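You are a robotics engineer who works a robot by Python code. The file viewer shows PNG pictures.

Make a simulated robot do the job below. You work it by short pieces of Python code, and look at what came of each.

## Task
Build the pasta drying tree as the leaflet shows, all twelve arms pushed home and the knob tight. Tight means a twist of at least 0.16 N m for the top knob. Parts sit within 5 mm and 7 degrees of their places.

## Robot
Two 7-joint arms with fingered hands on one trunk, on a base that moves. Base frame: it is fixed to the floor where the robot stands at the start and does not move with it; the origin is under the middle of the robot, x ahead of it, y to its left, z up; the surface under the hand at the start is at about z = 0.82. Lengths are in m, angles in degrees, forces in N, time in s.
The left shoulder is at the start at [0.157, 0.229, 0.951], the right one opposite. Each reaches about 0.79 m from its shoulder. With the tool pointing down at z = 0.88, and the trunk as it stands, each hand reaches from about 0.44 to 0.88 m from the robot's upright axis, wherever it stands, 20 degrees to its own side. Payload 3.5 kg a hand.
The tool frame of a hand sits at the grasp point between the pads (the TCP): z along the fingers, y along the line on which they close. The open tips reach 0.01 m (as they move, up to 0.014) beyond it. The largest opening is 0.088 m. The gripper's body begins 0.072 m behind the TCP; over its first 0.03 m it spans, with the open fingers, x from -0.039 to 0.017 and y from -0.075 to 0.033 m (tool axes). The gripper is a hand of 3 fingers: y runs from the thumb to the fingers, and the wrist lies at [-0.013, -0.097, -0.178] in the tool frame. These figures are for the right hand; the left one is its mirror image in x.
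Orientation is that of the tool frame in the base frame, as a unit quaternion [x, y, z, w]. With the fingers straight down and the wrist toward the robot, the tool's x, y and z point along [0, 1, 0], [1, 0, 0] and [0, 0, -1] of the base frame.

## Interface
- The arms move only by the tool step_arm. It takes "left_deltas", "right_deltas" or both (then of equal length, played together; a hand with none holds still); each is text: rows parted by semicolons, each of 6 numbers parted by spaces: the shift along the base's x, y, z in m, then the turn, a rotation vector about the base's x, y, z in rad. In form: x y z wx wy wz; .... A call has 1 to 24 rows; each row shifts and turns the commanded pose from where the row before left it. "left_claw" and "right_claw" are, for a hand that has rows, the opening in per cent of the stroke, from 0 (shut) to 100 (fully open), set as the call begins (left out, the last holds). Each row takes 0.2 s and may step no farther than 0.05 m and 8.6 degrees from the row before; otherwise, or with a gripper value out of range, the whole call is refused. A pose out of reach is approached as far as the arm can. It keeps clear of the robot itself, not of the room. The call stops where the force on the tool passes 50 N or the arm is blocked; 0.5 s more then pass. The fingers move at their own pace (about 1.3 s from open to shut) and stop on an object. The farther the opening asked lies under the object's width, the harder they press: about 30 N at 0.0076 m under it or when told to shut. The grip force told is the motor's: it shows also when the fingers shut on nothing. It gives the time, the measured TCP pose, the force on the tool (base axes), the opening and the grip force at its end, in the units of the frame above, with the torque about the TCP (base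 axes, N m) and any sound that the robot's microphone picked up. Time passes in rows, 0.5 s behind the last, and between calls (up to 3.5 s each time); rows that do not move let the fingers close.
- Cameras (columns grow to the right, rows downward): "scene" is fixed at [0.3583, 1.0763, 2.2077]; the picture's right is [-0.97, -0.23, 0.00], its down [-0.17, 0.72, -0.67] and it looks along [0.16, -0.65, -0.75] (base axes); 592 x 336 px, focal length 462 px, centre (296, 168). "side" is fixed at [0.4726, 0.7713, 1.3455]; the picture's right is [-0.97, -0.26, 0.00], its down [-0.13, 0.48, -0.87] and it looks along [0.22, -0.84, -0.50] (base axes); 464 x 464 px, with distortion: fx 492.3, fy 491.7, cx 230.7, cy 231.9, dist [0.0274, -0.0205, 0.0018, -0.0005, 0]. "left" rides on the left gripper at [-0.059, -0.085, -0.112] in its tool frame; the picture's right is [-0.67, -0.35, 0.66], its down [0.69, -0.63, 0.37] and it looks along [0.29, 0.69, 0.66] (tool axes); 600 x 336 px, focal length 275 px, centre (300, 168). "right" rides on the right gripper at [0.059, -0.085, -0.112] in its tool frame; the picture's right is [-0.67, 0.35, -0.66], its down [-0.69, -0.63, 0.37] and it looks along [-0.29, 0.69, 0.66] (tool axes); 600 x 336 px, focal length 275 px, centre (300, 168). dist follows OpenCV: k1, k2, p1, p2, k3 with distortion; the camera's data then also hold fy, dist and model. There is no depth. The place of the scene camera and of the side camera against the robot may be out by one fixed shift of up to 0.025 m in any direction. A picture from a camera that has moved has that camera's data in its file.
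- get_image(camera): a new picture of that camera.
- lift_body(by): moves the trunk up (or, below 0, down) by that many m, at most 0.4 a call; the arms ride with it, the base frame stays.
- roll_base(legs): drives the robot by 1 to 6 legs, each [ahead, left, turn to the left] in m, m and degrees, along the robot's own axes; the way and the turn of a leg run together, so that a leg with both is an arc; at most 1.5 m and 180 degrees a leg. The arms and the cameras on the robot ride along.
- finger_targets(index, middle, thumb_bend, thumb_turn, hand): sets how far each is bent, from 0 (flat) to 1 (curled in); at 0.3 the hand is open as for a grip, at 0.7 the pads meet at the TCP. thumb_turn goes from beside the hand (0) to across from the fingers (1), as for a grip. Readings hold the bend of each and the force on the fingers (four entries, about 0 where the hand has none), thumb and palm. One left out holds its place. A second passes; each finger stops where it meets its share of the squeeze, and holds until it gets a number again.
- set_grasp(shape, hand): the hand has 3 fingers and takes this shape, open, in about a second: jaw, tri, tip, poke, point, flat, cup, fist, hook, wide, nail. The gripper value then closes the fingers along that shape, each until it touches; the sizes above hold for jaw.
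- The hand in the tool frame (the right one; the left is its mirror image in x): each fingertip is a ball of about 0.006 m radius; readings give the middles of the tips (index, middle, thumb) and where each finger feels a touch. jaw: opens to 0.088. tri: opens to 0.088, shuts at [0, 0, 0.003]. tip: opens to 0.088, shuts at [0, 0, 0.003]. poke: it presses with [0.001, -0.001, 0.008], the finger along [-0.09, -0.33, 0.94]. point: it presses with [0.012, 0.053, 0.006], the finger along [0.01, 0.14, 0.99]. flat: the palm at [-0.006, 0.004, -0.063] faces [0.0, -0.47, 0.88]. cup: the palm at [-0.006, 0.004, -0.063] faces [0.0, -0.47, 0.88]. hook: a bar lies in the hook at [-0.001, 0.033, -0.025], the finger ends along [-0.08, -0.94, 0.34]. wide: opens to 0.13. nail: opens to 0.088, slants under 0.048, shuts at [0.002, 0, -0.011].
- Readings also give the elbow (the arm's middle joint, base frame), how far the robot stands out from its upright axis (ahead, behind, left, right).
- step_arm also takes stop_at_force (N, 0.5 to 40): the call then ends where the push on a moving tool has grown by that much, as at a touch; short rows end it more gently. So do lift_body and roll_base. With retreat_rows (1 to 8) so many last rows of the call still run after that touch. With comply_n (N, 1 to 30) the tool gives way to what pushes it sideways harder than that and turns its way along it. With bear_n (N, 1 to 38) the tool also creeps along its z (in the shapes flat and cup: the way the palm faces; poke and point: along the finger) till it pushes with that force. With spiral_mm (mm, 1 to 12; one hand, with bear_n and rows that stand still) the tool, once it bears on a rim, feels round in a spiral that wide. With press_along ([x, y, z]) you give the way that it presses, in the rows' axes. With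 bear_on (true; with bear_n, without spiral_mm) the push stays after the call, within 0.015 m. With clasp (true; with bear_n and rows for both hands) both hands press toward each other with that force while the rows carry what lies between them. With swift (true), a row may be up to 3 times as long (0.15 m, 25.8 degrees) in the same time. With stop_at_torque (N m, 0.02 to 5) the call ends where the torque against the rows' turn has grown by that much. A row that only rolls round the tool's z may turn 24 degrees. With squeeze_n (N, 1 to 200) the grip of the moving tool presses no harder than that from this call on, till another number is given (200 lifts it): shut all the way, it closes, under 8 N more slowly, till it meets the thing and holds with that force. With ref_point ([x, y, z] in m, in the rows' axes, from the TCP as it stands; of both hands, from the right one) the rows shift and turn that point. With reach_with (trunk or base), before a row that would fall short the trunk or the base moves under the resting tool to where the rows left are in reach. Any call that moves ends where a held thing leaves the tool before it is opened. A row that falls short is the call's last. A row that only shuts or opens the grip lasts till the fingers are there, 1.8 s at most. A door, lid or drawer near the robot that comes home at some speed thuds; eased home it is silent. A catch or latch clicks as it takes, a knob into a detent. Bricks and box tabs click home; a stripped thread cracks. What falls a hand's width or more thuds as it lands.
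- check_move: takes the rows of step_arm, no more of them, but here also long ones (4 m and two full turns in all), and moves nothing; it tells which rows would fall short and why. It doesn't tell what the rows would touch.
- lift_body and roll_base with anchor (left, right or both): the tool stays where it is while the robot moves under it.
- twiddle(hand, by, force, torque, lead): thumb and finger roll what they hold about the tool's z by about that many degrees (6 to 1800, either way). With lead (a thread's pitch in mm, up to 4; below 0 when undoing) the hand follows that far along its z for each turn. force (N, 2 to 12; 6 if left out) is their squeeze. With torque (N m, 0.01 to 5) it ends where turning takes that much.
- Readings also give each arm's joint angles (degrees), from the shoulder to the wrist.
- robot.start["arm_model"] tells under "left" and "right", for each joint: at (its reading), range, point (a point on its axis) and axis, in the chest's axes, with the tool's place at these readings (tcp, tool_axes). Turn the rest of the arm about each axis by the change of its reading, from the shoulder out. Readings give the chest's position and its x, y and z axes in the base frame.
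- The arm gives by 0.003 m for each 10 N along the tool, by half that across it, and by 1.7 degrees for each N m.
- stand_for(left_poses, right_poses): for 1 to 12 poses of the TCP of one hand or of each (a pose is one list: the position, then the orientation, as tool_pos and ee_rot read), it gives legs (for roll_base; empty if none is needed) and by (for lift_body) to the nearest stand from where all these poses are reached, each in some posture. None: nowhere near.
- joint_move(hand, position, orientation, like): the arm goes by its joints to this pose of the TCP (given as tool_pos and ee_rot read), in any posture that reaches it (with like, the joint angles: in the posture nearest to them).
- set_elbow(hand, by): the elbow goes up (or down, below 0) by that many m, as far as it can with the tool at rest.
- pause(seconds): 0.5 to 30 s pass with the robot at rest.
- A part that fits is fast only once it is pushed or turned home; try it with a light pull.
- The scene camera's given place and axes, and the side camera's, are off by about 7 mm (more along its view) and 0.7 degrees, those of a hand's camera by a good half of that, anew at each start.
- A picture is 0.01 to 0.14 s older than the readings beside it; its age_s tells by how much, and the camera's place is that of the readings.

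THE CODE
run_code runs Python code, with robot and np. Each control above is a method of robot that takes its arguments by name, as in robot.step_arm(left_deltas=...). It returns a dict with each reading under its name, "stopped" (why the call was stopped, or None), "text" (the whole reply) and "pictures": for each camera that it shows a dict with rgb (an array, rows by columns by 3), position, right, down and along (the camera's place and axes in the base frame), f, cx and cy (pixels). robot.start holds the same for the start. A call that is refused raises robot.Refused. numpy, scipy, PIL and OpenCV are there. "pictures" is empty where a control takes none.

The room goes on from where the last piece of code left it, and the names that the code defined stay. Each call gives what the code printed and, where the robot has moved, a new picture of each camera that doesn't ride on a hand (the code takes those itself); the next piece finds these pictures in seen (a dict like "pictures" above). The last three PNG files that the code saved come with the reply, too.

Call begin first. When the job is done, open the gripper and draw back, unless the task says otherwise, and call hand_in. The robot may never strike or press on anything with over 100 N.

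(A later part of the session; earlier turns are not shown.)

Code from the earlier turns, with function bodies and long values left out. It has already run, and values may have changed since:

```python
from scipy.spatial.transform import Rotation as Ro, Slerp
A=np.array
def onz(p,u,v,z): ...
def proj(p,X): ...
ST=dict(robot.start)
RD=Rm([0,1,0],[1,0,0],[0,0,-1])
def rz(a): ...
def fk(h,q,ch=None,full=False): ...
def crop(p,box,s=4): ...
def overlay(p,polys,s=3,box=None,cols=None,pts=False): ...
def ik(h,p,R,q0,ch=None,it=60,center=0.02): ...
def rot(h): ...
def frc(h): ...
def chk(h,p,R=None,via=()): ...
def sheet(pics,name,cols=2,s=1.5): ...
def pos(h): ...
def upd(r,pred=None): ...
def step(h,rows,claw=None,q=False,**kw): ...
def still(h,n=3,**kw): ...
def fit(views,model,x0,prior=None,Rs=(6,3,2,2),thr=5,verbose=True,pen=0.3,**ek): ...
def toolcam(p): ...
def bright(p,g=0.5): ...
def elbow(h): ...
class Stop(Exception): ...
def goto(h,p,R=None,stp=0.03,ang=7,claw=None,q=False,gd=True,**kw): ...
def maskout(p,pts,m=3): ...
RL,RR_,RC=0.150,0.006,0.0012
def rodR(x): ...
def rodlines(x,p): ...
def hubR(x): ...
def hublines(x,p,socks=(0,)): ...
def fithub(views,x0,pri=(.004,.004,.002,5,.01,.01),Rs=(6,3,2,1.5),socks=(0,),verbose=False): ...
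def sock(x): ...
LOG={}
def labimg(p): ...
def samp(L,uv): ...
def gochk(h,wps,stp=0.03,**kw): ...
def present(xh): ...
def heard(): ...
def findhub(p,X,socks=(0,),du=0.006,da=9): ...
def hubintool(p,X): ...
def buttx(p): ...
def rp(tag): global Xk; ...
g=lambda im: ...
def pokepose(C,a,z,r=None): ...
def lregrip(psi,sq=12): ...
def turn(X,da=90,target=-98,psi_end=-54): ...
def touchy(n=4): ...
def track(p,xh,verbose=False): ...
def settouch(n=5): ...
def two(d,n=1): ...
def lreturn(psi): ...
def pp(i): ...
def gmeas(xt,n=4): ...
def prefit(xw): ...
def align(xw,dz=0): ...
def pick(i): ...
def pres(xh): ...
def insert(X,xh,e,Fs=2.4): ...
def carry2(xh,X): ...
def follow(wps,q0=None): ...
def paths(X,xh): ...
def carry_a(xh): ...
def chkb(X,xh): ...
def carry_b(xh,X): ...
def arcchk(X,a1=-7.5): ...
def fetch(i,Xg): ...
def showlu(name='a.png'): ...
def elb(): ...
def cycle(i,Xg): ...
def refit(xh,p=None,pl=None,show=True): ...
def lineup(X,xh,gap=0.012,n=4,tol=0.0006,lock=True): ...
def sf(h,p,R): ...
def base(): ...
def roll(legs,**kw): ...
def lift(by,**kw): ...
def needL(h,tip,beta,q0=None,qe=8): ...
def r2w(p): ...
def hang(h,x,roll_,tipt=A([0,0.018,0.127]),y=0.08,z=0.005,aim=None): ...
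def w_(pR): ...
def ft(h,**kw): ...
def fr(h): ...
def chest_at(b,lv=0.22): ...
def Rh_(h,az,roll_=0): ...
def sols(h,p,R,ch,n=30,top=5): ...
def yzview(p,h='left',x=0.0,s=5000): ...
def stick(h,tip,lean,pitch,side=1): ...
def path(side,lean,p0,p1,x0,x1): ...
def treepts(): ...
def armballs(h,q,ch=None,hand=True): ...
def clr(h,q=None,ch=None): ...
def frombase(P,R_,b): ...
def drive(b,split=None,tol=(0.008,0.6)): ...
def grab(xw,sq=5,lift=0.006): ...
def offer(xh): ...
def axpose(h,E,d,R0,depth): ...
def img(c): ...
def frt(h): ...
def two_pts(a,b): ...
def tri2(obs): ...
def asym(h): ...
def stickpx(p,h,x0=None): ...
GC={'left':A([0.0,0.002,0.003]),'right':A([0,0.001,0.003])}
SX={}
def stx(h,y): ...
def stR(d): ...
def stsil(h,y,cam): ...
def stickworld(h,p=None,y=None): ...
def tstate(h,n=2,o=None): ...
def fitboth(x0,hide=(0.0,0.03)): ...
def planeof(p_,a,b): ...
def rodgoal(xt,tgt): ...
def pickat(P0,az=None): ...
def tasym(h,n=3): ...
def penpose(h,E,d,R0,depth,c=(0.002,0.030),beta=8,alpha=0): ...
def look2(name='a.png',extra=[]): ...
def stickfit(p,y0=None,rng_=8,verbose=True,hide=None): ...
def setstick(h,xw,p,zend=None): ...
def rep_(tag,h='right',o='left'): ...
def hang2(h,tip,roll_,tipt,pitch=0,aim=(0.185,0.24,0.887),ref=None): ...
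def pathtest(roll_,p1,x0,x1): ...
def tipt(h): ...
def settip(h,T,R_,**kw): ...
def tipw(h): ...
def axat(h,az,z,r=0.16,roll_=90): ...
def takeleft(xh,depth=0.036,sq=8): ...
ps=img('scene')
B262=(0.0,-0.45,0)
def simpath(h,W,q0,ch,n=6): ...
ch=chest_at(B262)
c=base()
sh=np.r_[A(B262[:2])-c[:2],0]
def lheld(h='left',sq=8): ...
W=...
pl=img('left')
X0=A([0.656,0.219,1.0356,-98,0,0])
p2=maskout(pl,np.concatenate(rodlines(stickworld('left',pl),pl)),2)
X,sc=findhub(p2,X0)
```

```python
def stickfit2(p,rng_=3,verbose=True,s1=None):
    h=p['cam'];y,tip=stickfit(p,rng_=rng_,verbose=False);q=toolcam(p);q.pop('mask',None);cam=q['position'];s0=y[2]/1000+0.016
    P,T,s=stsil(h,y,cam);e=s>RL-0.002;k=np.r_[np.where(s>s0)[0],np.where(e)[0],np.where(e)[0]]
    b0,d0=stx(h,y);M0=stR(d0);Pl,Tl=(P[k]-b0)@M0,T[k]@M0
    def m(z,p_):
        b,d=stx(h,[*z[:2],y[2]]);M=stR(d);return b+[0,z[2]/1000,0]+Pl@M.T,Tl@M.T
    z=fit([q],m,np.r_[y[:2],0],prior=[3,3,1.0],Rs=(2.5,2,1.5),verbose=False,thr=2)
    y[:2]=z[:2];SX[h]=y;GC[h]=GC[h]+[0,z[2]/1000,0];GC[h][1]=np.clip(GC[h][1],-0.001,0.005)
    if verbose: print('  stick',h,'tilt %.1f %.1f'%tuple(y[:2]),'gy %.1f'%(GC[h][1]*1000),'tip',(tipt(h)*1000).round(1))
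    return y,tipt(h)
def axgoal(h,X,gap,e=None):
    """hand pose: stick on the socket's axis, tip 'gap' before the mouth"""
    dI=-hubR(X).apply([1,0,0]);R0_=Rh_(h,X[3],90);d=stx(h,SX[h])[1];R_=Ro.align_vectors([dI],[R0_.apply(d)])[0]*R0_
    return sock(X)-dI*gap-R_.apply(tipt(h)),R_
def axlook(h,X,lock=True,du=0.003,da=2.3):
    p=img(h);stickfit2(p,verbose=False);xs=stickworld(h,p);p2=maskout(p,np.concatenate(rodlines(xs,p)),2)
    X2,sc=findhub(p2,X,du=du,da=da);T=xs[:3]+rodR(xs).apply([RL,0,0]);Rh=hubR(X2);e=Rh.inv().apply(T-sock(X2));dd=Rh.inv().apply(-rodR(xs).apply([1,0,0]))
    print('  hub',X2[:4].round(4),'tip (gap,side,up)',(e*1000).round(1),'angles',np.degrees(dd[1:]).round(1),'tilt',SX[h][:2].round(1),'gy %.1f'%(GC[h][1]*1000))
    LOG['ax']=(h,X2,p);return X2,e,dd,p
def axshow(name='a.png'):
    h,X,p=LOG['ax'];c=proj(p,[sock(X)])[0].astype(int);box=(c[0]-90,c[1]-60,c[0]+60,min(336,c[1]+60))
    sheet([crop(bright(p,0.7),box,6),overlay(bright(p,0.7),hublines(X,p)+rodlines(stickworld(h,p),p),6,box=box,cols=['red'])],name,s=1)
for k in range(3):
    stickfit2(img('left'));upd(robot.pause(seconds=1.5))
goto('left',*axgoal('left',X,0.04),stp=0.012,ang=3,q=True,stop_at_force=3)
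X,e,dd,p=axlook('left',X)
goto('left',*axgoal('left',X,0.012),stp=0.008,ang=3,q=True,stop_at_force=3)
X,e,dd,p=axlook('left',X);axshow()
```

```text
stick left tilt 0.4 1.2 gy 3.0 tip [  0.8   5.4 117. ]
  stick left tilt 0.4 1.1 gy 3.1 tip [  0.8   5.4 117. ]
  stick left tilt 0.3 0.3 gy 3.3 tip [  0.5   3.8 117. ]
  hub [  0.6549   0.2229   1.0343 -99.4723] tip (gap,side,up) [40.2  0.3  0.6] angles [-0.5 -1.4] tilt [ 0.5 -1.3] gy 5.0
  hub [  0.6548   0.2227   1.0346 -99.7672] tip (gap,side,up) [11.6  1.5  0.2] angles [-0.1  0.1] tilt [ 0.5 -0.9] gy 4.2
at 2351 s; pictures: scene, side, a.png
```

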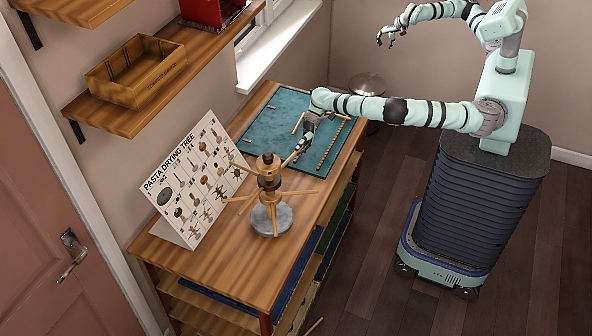

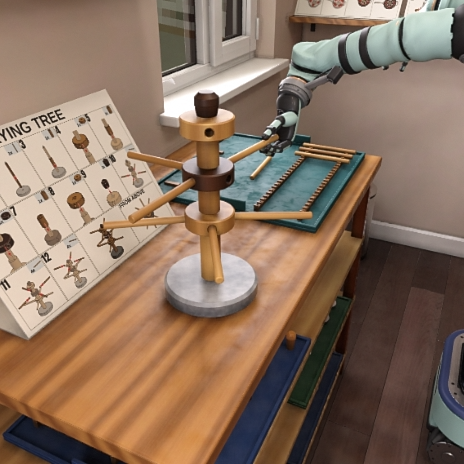

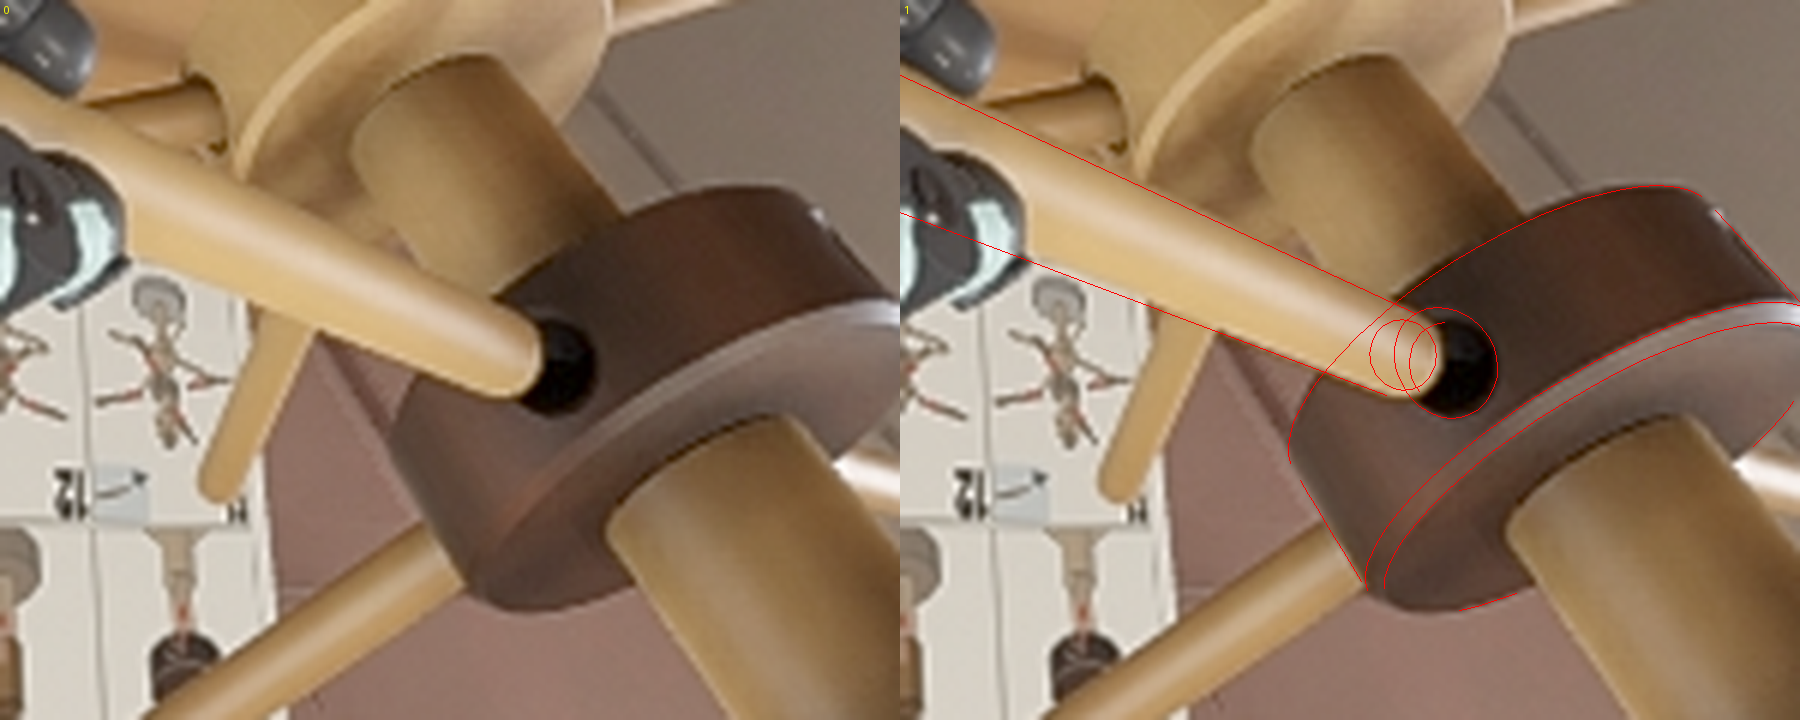

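```python
def axlineup(h,X,gap=0.008,n=4,tol=0.0007):
    for k in range(n):
        X,e,dd,p=axlook(h,X)
        if np.hypot(*e[1:])<tol and abs(e[0]-gap)<0.005 and np.hypot(*dd[1:])<0.04 or k==n-1: break
        Rh=hubR(X);g=0.8;d=Rh.apply([(gap-e[0])*(abs(gap-e[0])>0.002),-g*e[1],-g*e[2]]);R_=rot(h)
        if np.hypot(*dd[1:])>0.03: R_=Ro.align_vectors([Rh.apply([1,0,0])],[Rh.apply(dd)])[0]*R_
        goto(h,tipw(h)+d-R_.apply(tipt(h)),R_,stp=0.004,ang=2,q=True,stop_at_force=3)
    return X,e
def axinsert(h,X,e,Fs=2.0):
    dI=-hubR(X).apply([1,0,0]);still(h,4,q=True);F0=frc(h).copy();P00=pos(h).copy();gap0=e[0]
    dep=lambda:(pos(h)-P00)@dI-gap0
    fax=lambda:-(frc(h)-F0)@dI
    def rp(tag): print('  %s depth %.1f Fax %.1f'%(tag,1000*dep(),fax()),'F',(frc(h)-F0).round(1),[ST[h+'_finger forces'][k] for k in(0,1,4)],heard())
    if np.hypot(*e[1:])>0.0016: raise Stop('not lined up')
    Z=[np.zeros(6)]*3
    for tgt in(0.006,0.014,0.021):
        for k in range(3):
            n=int(np.ceil((tgt-dep())/0.002))
            if n<1: break
            r=step(h,[np.r_[dI*(tgt-dep())/n,0,0,0]]*n+Z,stop_at_force=2.5,q=True)
            if r['stopped']: still(h,3,q=True)
            rp('to %d'%(tgt*1000))
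            if not r['stopped'] or fax()>1.2: break
        if fax()>1.2 and dep()<0.020:
            LOG['in']=img(h);step(h,[np.r_[-dI*(0.008+dep())/4,0,0,0]]*4,q=True);raise Stop('missed')
    for k in range(8):
        if fax()>Fs or dep()>0.0285: break
        step(h,[np.r_[dI*0.0006,0,0,0]]*2+Z,q=True);rp('push')
    LOG['home']=img(h);return dep(),fax()
X,e=axlineup('left',X);axshow()
print(axinsert('left',X,e))
p=LOG['home'];c=proj(p,[sock(X)])[0].astype(int);crop(bright(p,0.7),(c[0]-130,c[1]-80,c[0]+70,336),6).save('b.png')
```

```text
hub [  0.6547   0.2226   1.0346 -99.7984] tip (gap,side,up) [11.5  1.5  0.2] angles [-0.1  0.2] tilt [ 0.5 -0.8] gy 4.1
  hub [   0.6549    0.2217    1.0345 -113.7037] tip (gap,side,up) [7.  8.3 5.4] angles [15.3 -2.8] tilt [-1.2 -3.8] gy 5.0
  hub [   0.6563    0.2219    1.0335 -115.4551] tip (gap,side,up) [ 8.2  0.9 -2.6] angles [2.5 2.4] tilt [-1.6 -1.7] gy 5.0
  hub [   0.6555    0.222     1.0336 -115.0227] tip (gap,side,up) [ 8.3 -0.8  0.3] angles [-0.  0.] tilt [-1.9 -1.7] gy 4.8
  to 6 depth 5.7 Fax 0.9 F [ 0.4 -1.1  1.4] [7.6, 5.1, 7.8] []
left t=2360 pos [0.5932 0.0911 1.0402] ypr [-125.7   88.1   -8.9] F [-0.8 -1.5 -0.7] T [-0.01  0.01 -0.01] open 0.0024 grip 8.4 q [102, 76, -110, 84, -149, 86, 79] STOPPED: stopped in row 6 (left hand): the force on the tool changed by as much as was asked; the commanded pose now lies on the row's line, as far along as the tool got | stops so far: 1
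  to 14 depth 11.9 Fax 1.9 F [-1.1 -1.5  1.4] [7.7, 5.0, 8.0] []
Traceback (most recent call last):
  File "code298", line 31, in <module>
    print(axinsert('left',X,e))
          ~~~~~~~~^^^^^^^^^^^^
  File "code298", line 25, in axinsert
    LOG['in']=img(h);step(h,[np.r_[-dI*(0.008+dep())/4,0,0,0]]*4,q=True);raise Stop('missed')
                                                                         ^^^^^^^^^^^^^^^^^^^^
Stop: missed
at 2362 s; pictures: scene, side, a.png
```

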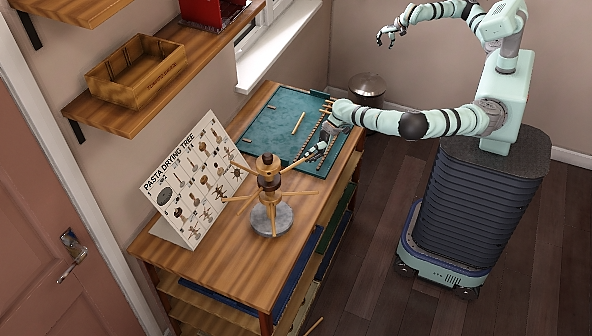

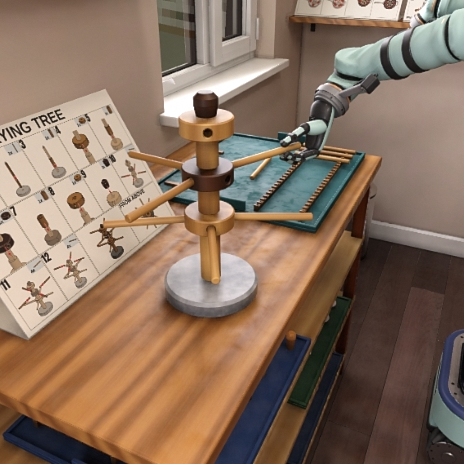

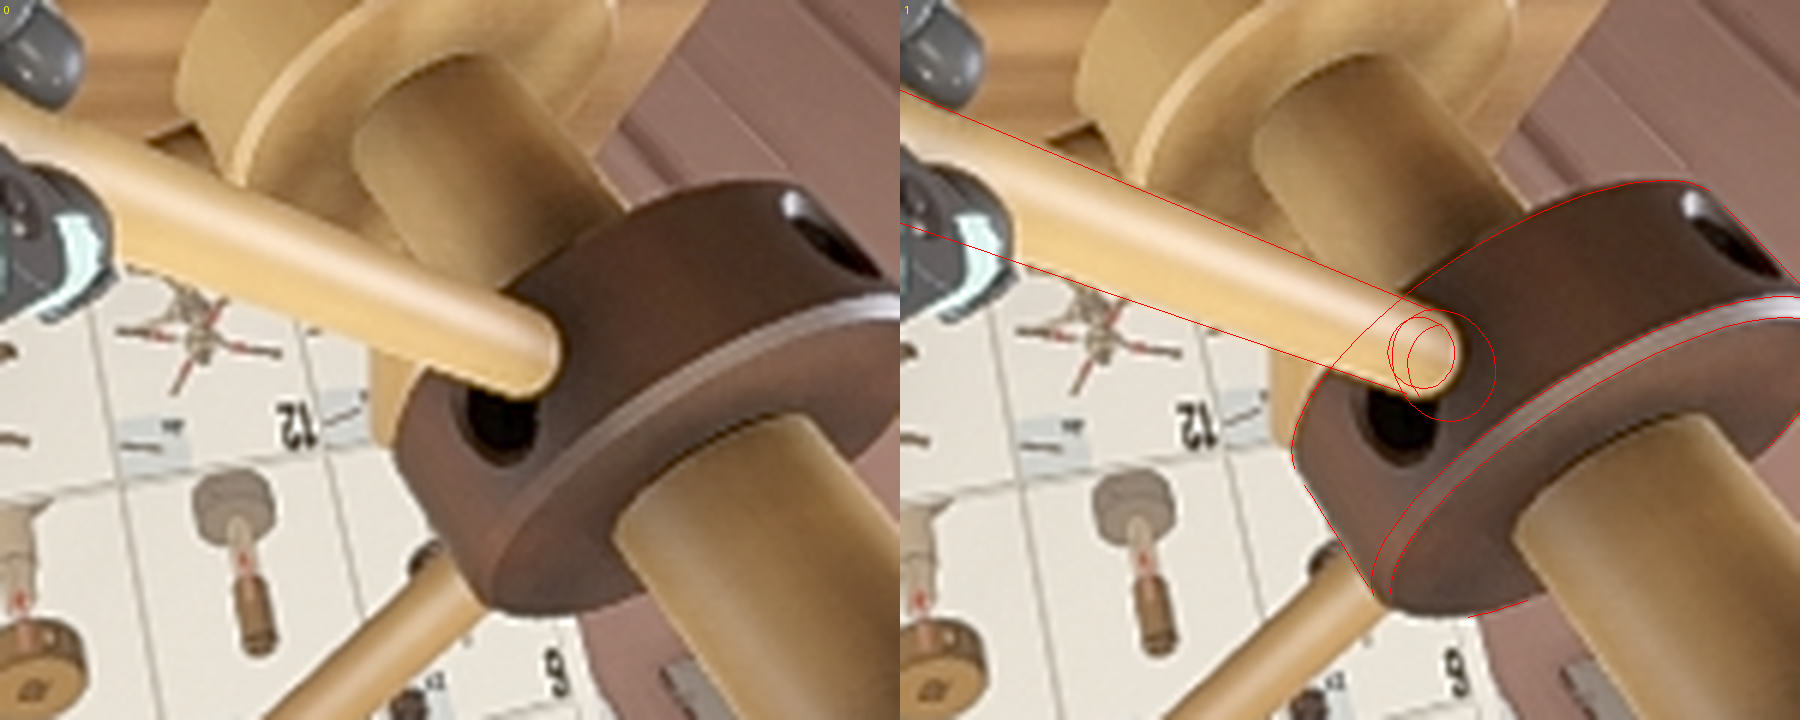

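```python
X=A([0.6548,0.2227,1.0346,-99.8,0,0]);frt('left')
goto('left',pos('left')-rot('left').apply([0,0,0.03]),stp=0.01,q=True)
goto('left',*axgoal('left',X,0.04),stp=0.012,ang=3,q=True,stop_at_force=3)
X,e,dd,p=axlook('left',X,du=0.006,da=6);axshow()
pin=LOG['in'];c=proj(pin,[sock(X)])[0].astype(int)
sheet([crop(bright(pin,0.7),(270,110,530,336),3),overlay(bright(p,0.7),rodlines(stickworld('left',p),p),3,box=(230,110,530,336),cols=['red'])],'b.png',s=1)
```

```text
left tips [[-6.4, 8.0, 3.8], [6.9, 7.6, 2.8], [0.0, -7.7, 3.4]] F [7.5, 5.0, 7.9] touch [[-5.1, 6.3, 3.0], [4.3, 6.1, 4.7], [0.2, -3.7, 4.0]] open 0.0021 grip 7.9 Fw [ 0.   0.5 -0.8]
  hub [   0.6555    0.2232    1.0341 -102.0376] tip (gap,side,up) [41.1  4.9  3.5] angles [ 1.3 -2. ] tilt [-1.4 -3.3] gy 5.0
at 2366 s; pictures: scene, side, a.png, b.png
```

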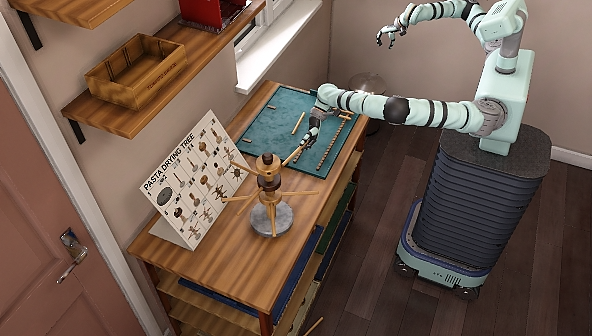

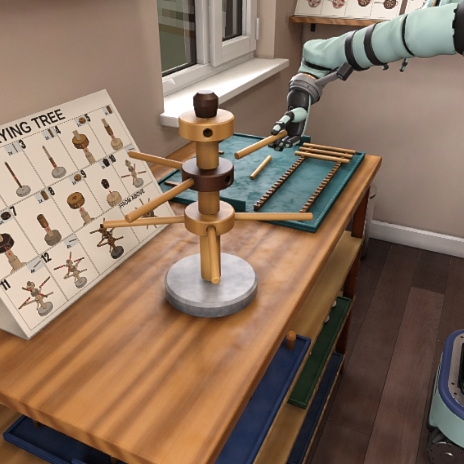

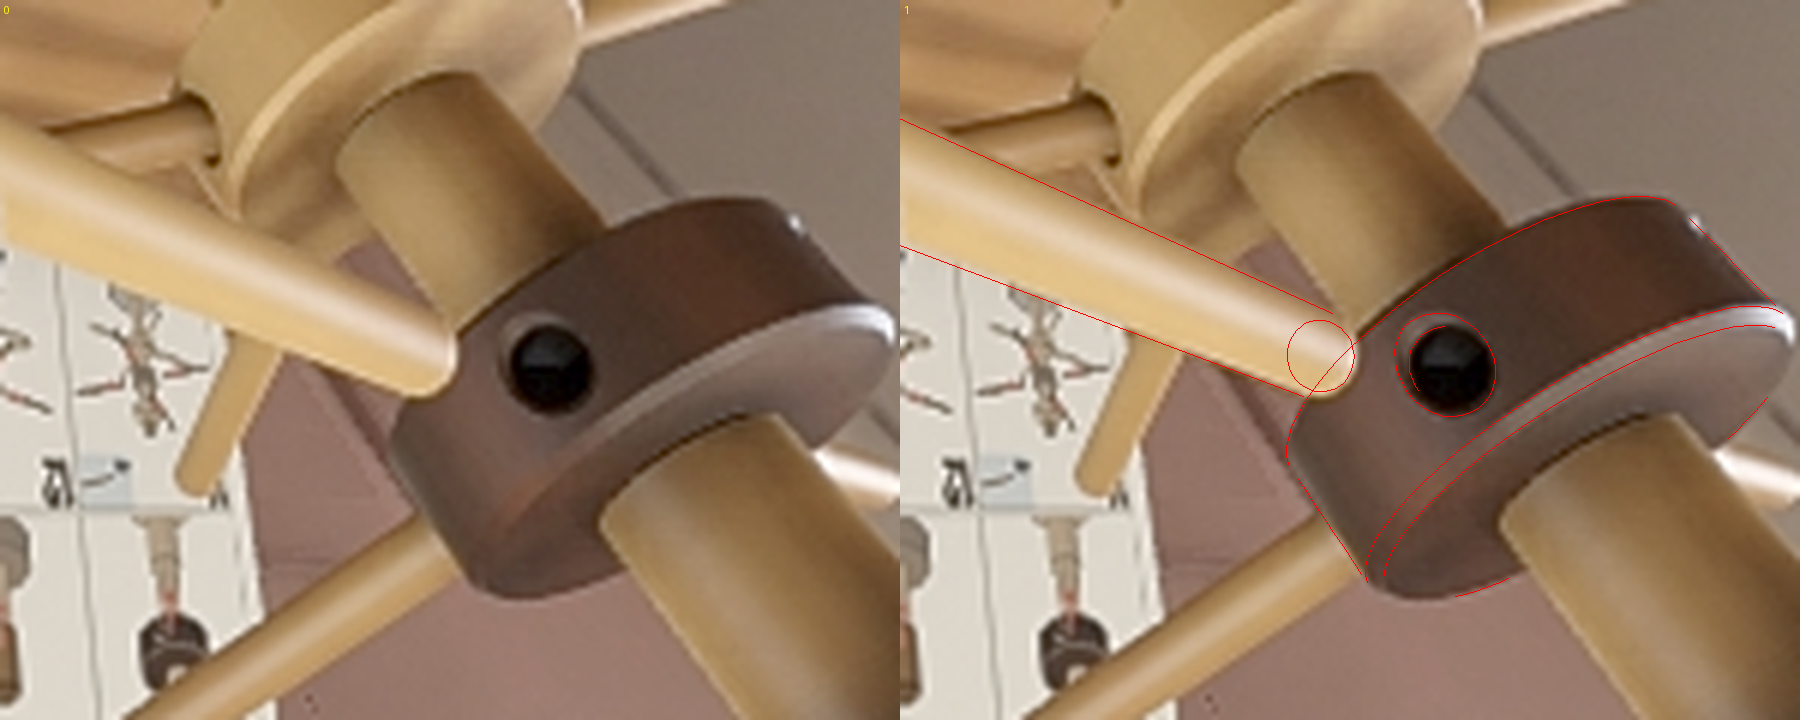

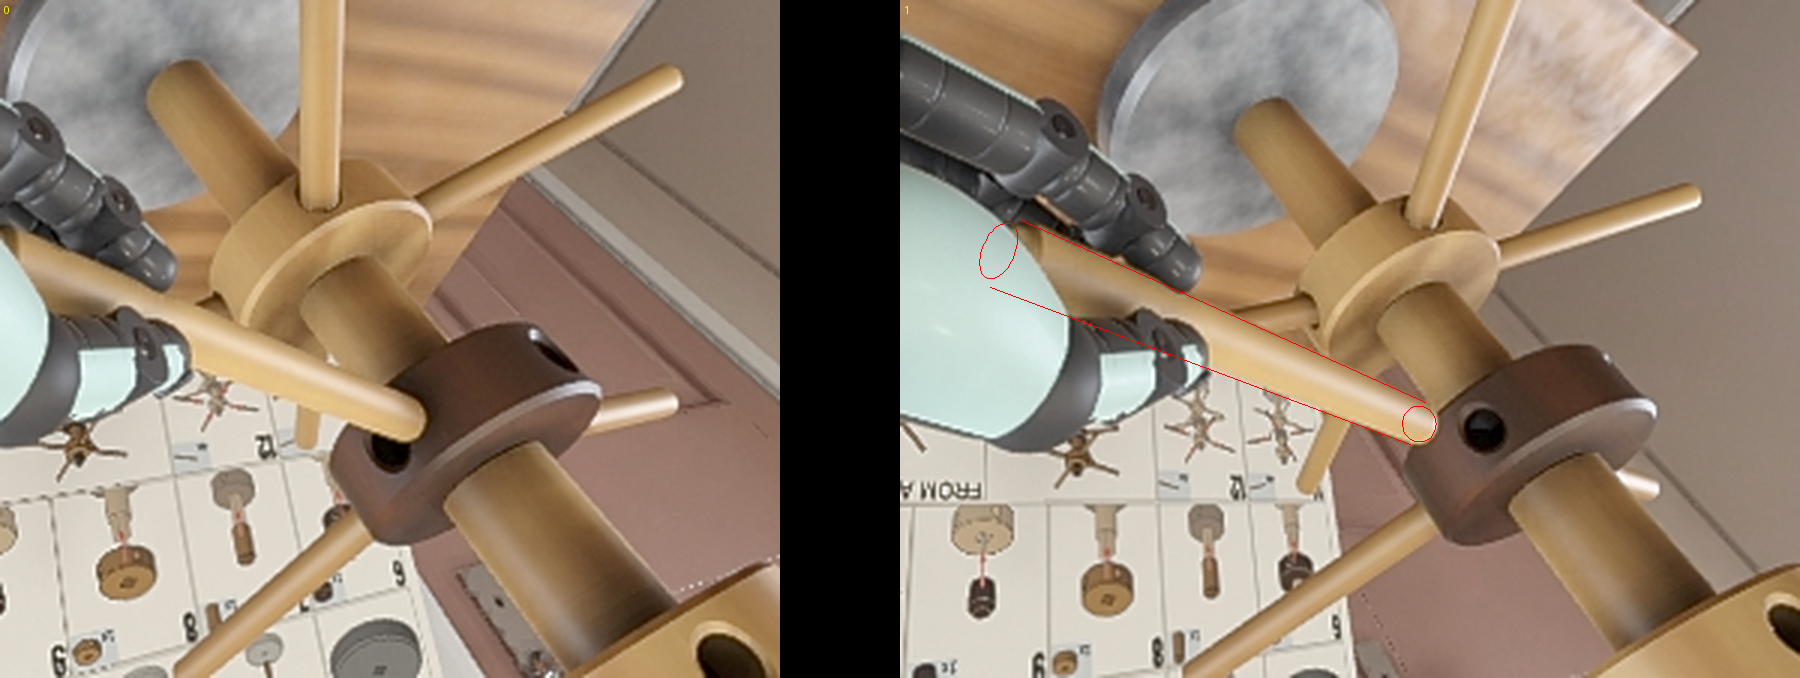

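```python
def axlook(h,X,lock=False,du=0.003,da=2.3):
    p=img(h);stickfit2(p,verbose=False);xs=stickworld(h,p);p2=maskout(p,np.concatenate(rodlines(xs,p)),3)
    if lock: X2=fithub([p2],A(X,float),pri=(.0015,.0015,.0006,1e-3,.003,.003),Rs=(2.5,2,1.5),socks=());X2[3]=X[3]
    else: X2,sc=findhub(p2,X,du=du,da=da)
    T=xs[:3]+rodR(xs).apply([RL,0,0]);Rh=hubR(X2);e=Rh.inv().apply(T-sock(X2));dd=Rh.inv().apply(-rodR(xs).apply([1,0,0]))
    print('  hub',X2[:4].round(4),'tip (gap,side,up)',(e*1000).round(1),'angles',np.degrees(dd[1:]).round(1),'tilt',SX[h][:2].round(1),'gy %.1f'%(GC[h][1]*1000))
    if lock and np.abs(X2-X)[:3].max()>0.004 or abs(X2[3]-X[3])>da+2: raise Stop('hub fit jumped')
    LOG['ax']=(h,X2,p);return X2,e,dd,p
def axlineup(h,X,gap=0.012,n=4,tol=0.0008):
    for k in range(n):
        X,e,dd,p=axlook(h,X,lock=True)
        if np.hypot(*e[1:])<tol and abs(e[0]-gap)<0.005 and np.hypot(*dd[1:])<0.045 or k==n-1: break
        Rh=hubR(X);g=0.8;d=Rh.apply([(gap-e[0])*(abs(gap-e[0])>0.002),-g*e[1],-g*e[2]]);R_=rot(h)
        if np.hypot(*dd[1:])>0.035: R_=Ro.align_vectors([Rh.apply([1,0,0])],[Rh.apply(dd)])[0]*R_
        goto(h,tipw(h)+d-R_.apply(tipt(h)),R_,stp=0.004,ang=2,q=True,stop_at_force=3)
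    return X,e
GC['left']=A([-0.0015,0.003,0.003])
goto('left',*axgoal('left',X,0.035),stp=0.008,ang=3,q=True,stop_at_force=3)
X,e,dd,p=axlook('left',X)
goto('left',*axgoal('left',X,0.014),stp=0.008,ang=3,q=True,stop_at_force=3)
X,e=axlineup('left',X);axshow()
```

```text
hub [   0.655     0.2233    1.0342 -101.3563] tip (gap,side,up) [35.   1.2 -2.1] angles [-1.2  1.2] tilt [-0.5 -2.3] gy 3.0
  hub [   0.6553    0.2239    1.0343 -101.3563] tip (gap,side,up) [14.9 -7.8 -0.4] angles [3.8 0.1] tilt [-4.1 -2.1] gy 2.6
  hub [   0.6559    0.2237    1.0351 -101.3563] tip (gap,side,up) [11.9 -2.5 -0.1] angles [-0.  -0.3] tilt [-4.3 -2.4] gy 2.9
  hub [   0.6552    0.2231    1.0345 -101.3563] tip (gap,side,up) [11.7 -4.3  6.8] angles [ 2.  -4.2] tilt [-6.2 -6.5] gy 4.0
  hub [   0.6547    0.2229    1.0341 -101.3563] tip (gap,side,up) [11.2  3.1 -4.3] angles [-1.7  4.1] tilt [-4.4 -2.1] gy 2.2
at 2370 s; pictures: scene, side, a.png
```

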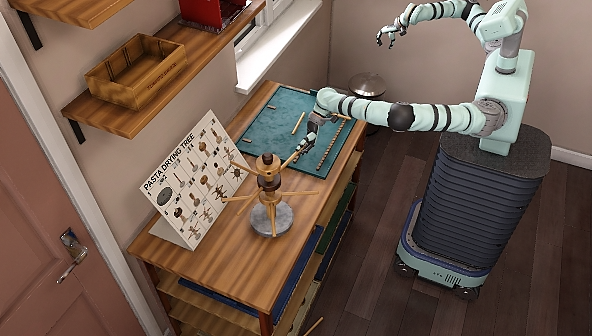

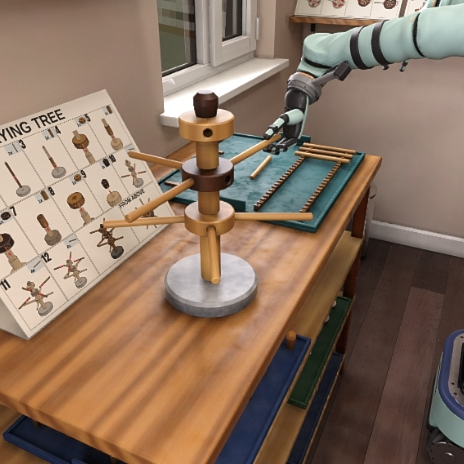

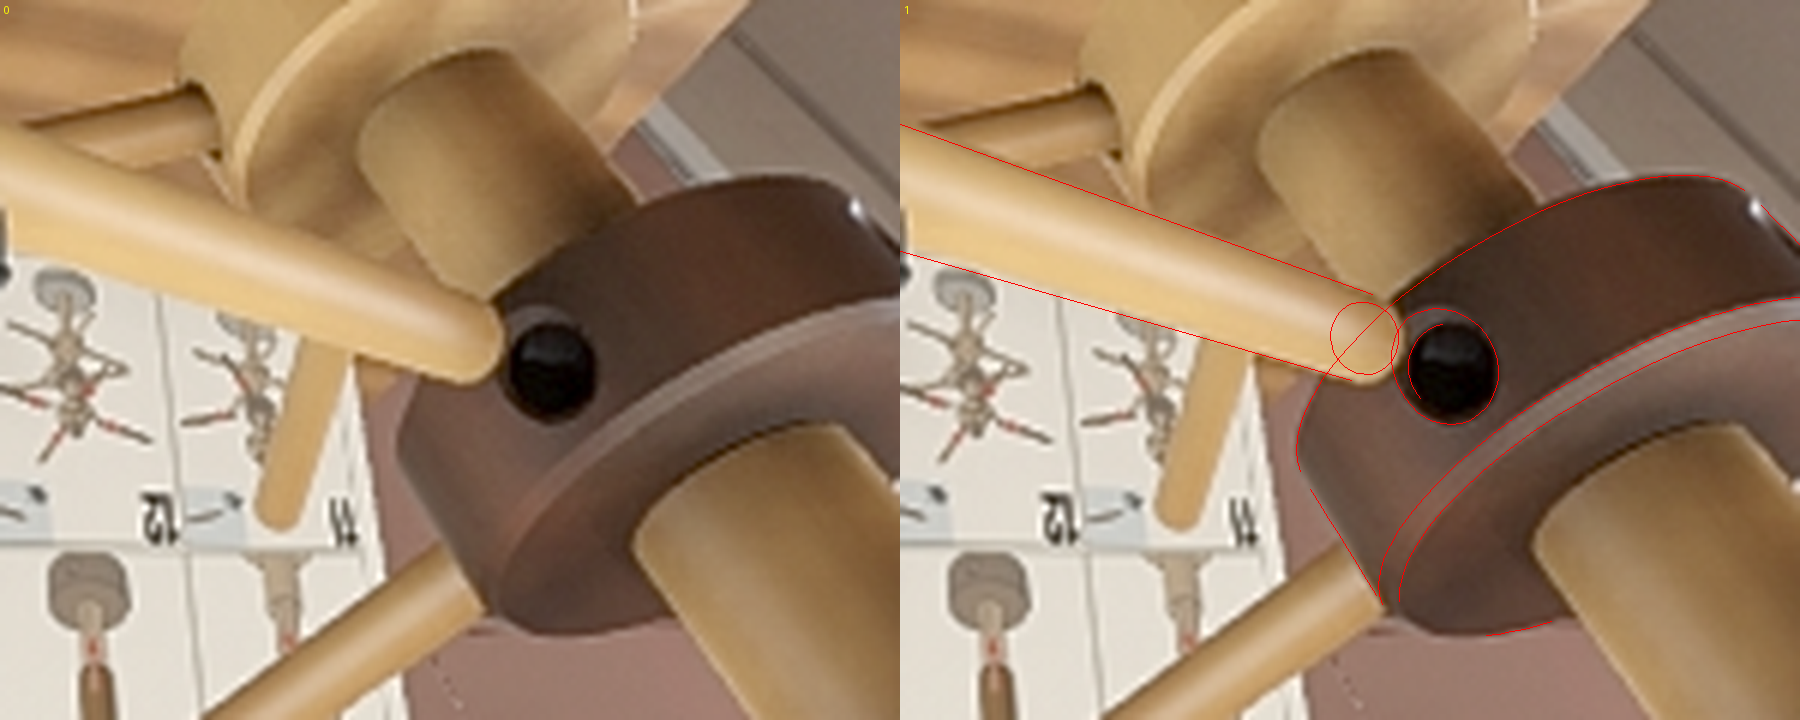

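```python
goto('left',pos('left')-rot('left').apply([0,0,0.02]),stp=0.01,q=True)
I=[]
for k in range(10):
    if k in(2,3,6): still('left',3,q=True)
    elif k in(4,7): step('left',[[0.002,0,0,0,0,0]]*2+[[-0.002,0,0,0,0,0]]*2,q=True)
    else: upd(robot.pause(seconds=0.7))
    p=img('left');stickfit2(p,rng_=2);print('      ',(A(ST['left_fingertips'])*1000).round(1).tolist(),[ST['left_finger forces'][i] for i in(0,1,4)],ST['left_bend'])
    I.append(overlay(bright(p,0.7),rodlines(stickworld('left',p),p),4,box=(310,190,430,280),cols=['red']))
sheet(I,'a.png',cols=4,s=1)
```

```text
stick left tilt -4.4 -1.9 gy 1.6 tip [-10.3  -2.2 116.6]
       [[-6.7, 8.6, 2.8], [7.3, 7.5, 2.7], [-0.7, -7.3, 2.7]] [9.1, 7.8, 7.5] [0.68, 0.69, 0.69, 1.0]
  stick left tilt -4.4 -1.9 gy 1.7 tip [-10.2  -2.2 116.6]
       [[-6.7, 8.6, 2.8], [7.3, 7.5, 2.7], [-0.7, -7.3, 2.7]] [9.1, 7.9, 7.6] [0.68, 0.69, 0.69, 1.0]
  stick left tilt -2.4 -1.1 gy 1.9 tip [ -6.3  -0.4 116.9]
       [[-6.7, 8.6, 2.8], [7.9, 7.2, 2.5], [-0.7, -7.3, 2.7]] [7.3, 5.9, 7.5] [0.68, 0.7, 0.69, 1.0]
  stick left tilt -2.3 -1.1 gy 1.9 tip [ -6.2  -0.2 116.9]
       [[-6.7, 8.6, 2.8], [7.9, 7.2, 2.5], [-0.7, -7.3, 2.7]] [7.2, 5.8, 7.5] [0.68, 0.7, 0.69, 1.0]
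  stick left tilt -2.3 -1.2 gy 2.2 tip [ -6.1  -0.2 116.9]
       [[-6.7, 8.6, 2.8], [7.9, 7.2, 2.5], [-0.7, -7.3, 2.7]] [7.2, 5.9, 7.4] [0.68, 0.7, 0.69, 1.0]
  stick left tilt -2.4 -1.1 gy 2.1 tip [ -6.2  -0.  116.9]
       [[-6.7, 8.6, 2.8], [7.9, 7.2, 2.5], [-0.7, -7.3, 2.7]] [7.1, 6.2, 7.4] [0.68, 0.7, 0.7, 1.0]
  stick left tilt -3.0 0.1 gy 1.6 tip [ -7.4   1.8 116.8]
       [[-6.7, 8.6, 2.8], [7.9, 7.2, 2.5], [0.5, -8.5, 2.7]] [7.1, 6.5, 7.5] [0.68, 0.69, 0.7, 1.0]
  stick left tilt -3.1 0.4 gy 1.2 tip [ -7.7   2.  116.8]
       [[-6.7, 8.6, 2.8], [7.9, 7.2, 2.5], [0.5, -8.5, 2.7]] [7.1, 6.5, 7.4] [0.68, 0.69, 0.7, 1.0]
  stick left tilt -2.9 -0.4 gy 1.4 tip [ -7.4   0.7 116.8]
       [[-6.7, 8.6, 2.8], [7.9, 7.2, 2.5], [-0.1, -7.7, 3.6]] [7.3, 6.0, 7.8] [0.68, 0.69, 0.7, 1.0]
  stick left tilt -3.0 -0.4 gy 1.5 tip [ -7.4   0.7 116.8]
       [[-6.7, 8.6, 2.8], [7.9, 7.2, 2.5], [-0.1, -7.7, 3.6]] [7.3, 5.9, 7.9] [0.68, 0.69, 0.7, 1.0]
at 2379 s; pictures: scene, side, a.png
```

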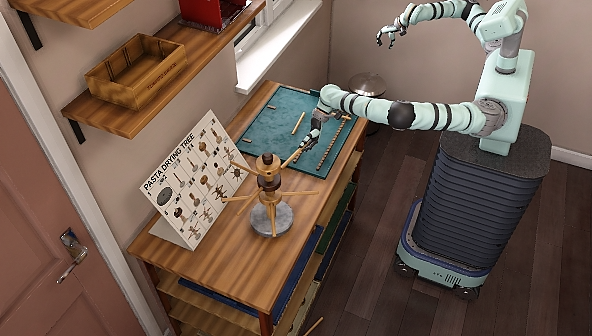

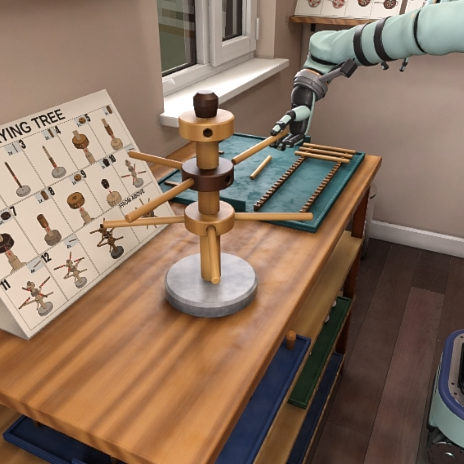

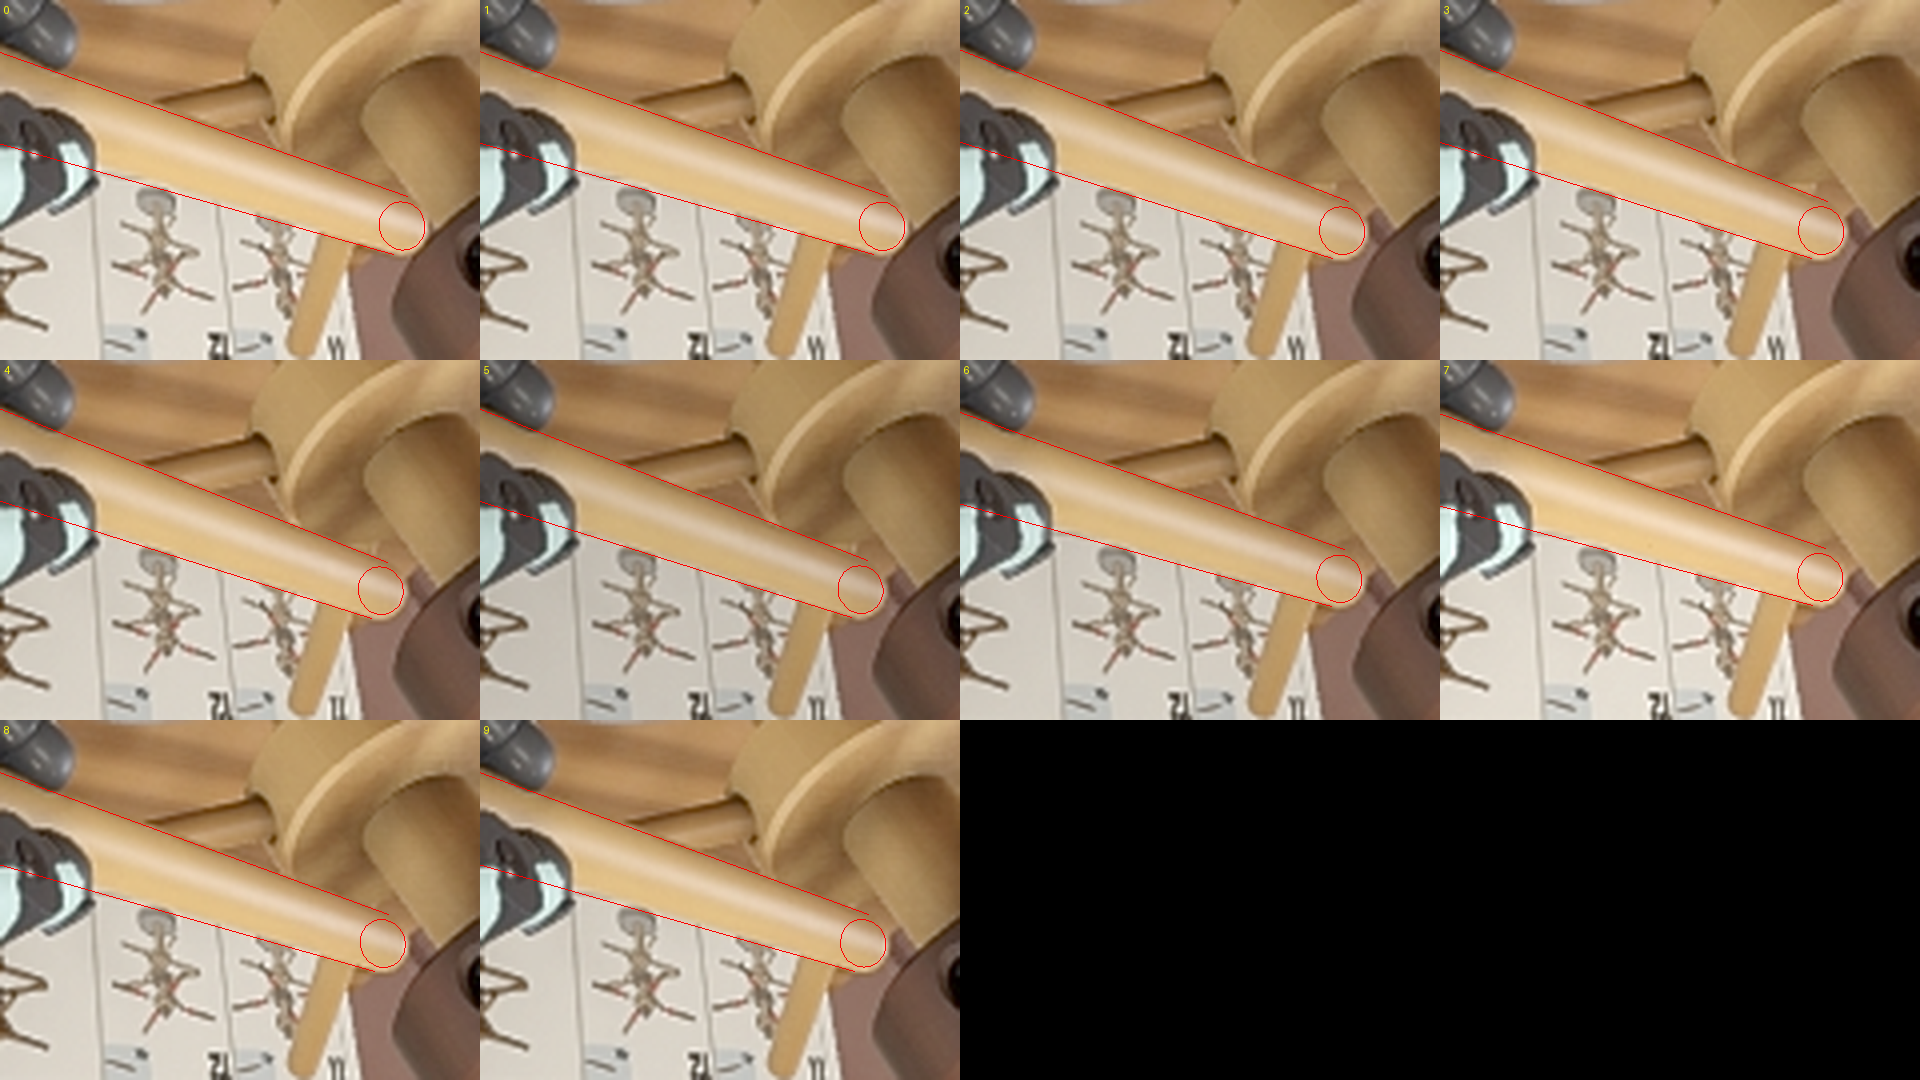

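```python
def stickfit(p,y0=None,rng_=8,verbose=True,hide=None):
    h=p['cam'];q=toolcam(p);q.pop('mask',None);L=labimg(q);y0=A(SX.get(h,[0,0,14]) if y0 is None else y0,float);cam=q['position'];s0=hide or max(0.045,y0[2]/1000+0.022)
    def score(y):
        P,T,s=stsil(h,y,cam);k=s>s0;P,T,s=P[k],T[k],s[k];u=proj(q,P);t=proj(q,P+1e-4*T)-u;t/=np.linalg.norm(t,axis=1)[:,None];n=np.c_[t[:,1],-t[:,0]]
        c=np.sqrt(np.linalg.norm(samp(L,u+1.2*n)-samp(L,u-1.2*n),axis=1).clip(0,40));e=s>RL-0.002
        b,d=stx(h,y);ax=samp(L,proj(q,b+np.outer([0.09,0.10,0.11,0.12,0.14,0.146,0.15],d)));dv=np.linalg.norm(ax[4:]-ax[:4].mean(0),axis=1).max()
        return c[~e].mean()+0.6*c[e].mean()-max(0,dv-12)*0.1
    g=np.arange(-rng_,rng_+0.01,0.6);sc,a,b=max((score(y0+[a,b,0]),a,b) for a in g for b in g);y=y0+[a,b,0]
    P,T,s=stsil(h,y,cam);k=np.r_[np.where(s>s0)[0],np.where(s>RL-0.002)[0],np.where(s>RL-0.002)[0]]
    b0,d0=stx(h,y);M0=stR(d0);Pl,Tl=(P[k]-b0)@M0,T[k]@M0
    def m(z,p_):
        b,d=stx(h,[*z,y[2]]);M=stR(d);return b+Pl@M.T,Tl@M.T
    y[:2]=fit([q],m,y[:2],prior=[3,3],Rs=(2,1.5),verbose=False,thr=2);SX[h]=y
    b,d=stx(h,y);tip=b+d*RL
    if verbose: print('  stick',h,'tilt x,y %.1f %.1f'%tuple(y[:2]),'tip',(tip*1000).round(1),'score %.1f'%sc)
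    return y,tip
print(labimg(p)[230,370],labimg(p)[260,440])
def axenter(h,X,gap=0.010,tries=4):
    Z=[np.zeros(6)]*3
    for t in range(tries):
        X,e=axlineup(h,X,gap=gap,n=4,tol=0.0018)
        if np.hypot(*e[1:])>0.004: continue
        Rh=hubR(X);dI=-Rh.apply([1,0,0]);P00=pos(h).copy();side=-Rh.apply([0,e[1],e[2]]);L_=e[0]+0.008
        rows=[np.r_[dI*0.002+side/2,0,0,0]]*2+[np.r_[dI*(L_-0.004)/5,0,0,0]]*5
        r=step(h,rows+Z,stop_at_force=2.5,q=True)
        p=img(h);p2=maskout(p,np.concatenate(rodlines(stickworld(h,p),p)),4)
        X2=fithub([p2],A(X,float),pri=(.005,.005,.0006,1e-3,.003,.003),Rs=(5,3,2,1.5),socks=());mv=(X2-X)[:3]@dI;dep=(pos(h)-P00)@dI-e[0]
        print('  entered: hand depth %.1f hub gave %.1f'%(dep*1000,mv*1000),'F',frc(h).round(1));LOG['ax']=(h,X2,p);LOG['ins']=(P00,e[0],dI)
        return X,dep,mv
    raise Stop('no line-up')
goto('left',*axgoal('left',X,0.03),stp=0.008,ang=3,q=True,stop_at_force=3)
X,e,dd,p=axlook('left',X)
goto('left',*axgoal('left',X,0.011),stp=0.008,ang=3,q=True,stop_at_force=3)
X,dep,mv=axenter('left',X);axshow()
```

```text
[310.4279  46.4964   8.3884] [219.6994  44.7347 -25.3522]
  hub [   0.6555    0.2235    1.0346 -101.0542] tip (gap,side,up) [30.8 -1.2 -0. ] angles [-0.2 -0.7] tilt [-3.  -1.1] gy 2.8
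  hub [   0.655     0.2235    1.035  -101.0542] tip (gap,side,up) [10.7  0.3 -0.3] angles [0.1 0.2] tilt [-3.2 -0.9] gy 2.6
  entered: hand depth 7.8 hub gave 0.0 F [ 0.2  0.6 -0.5]
at 2383 s; pictures: scene, side, a.png
```

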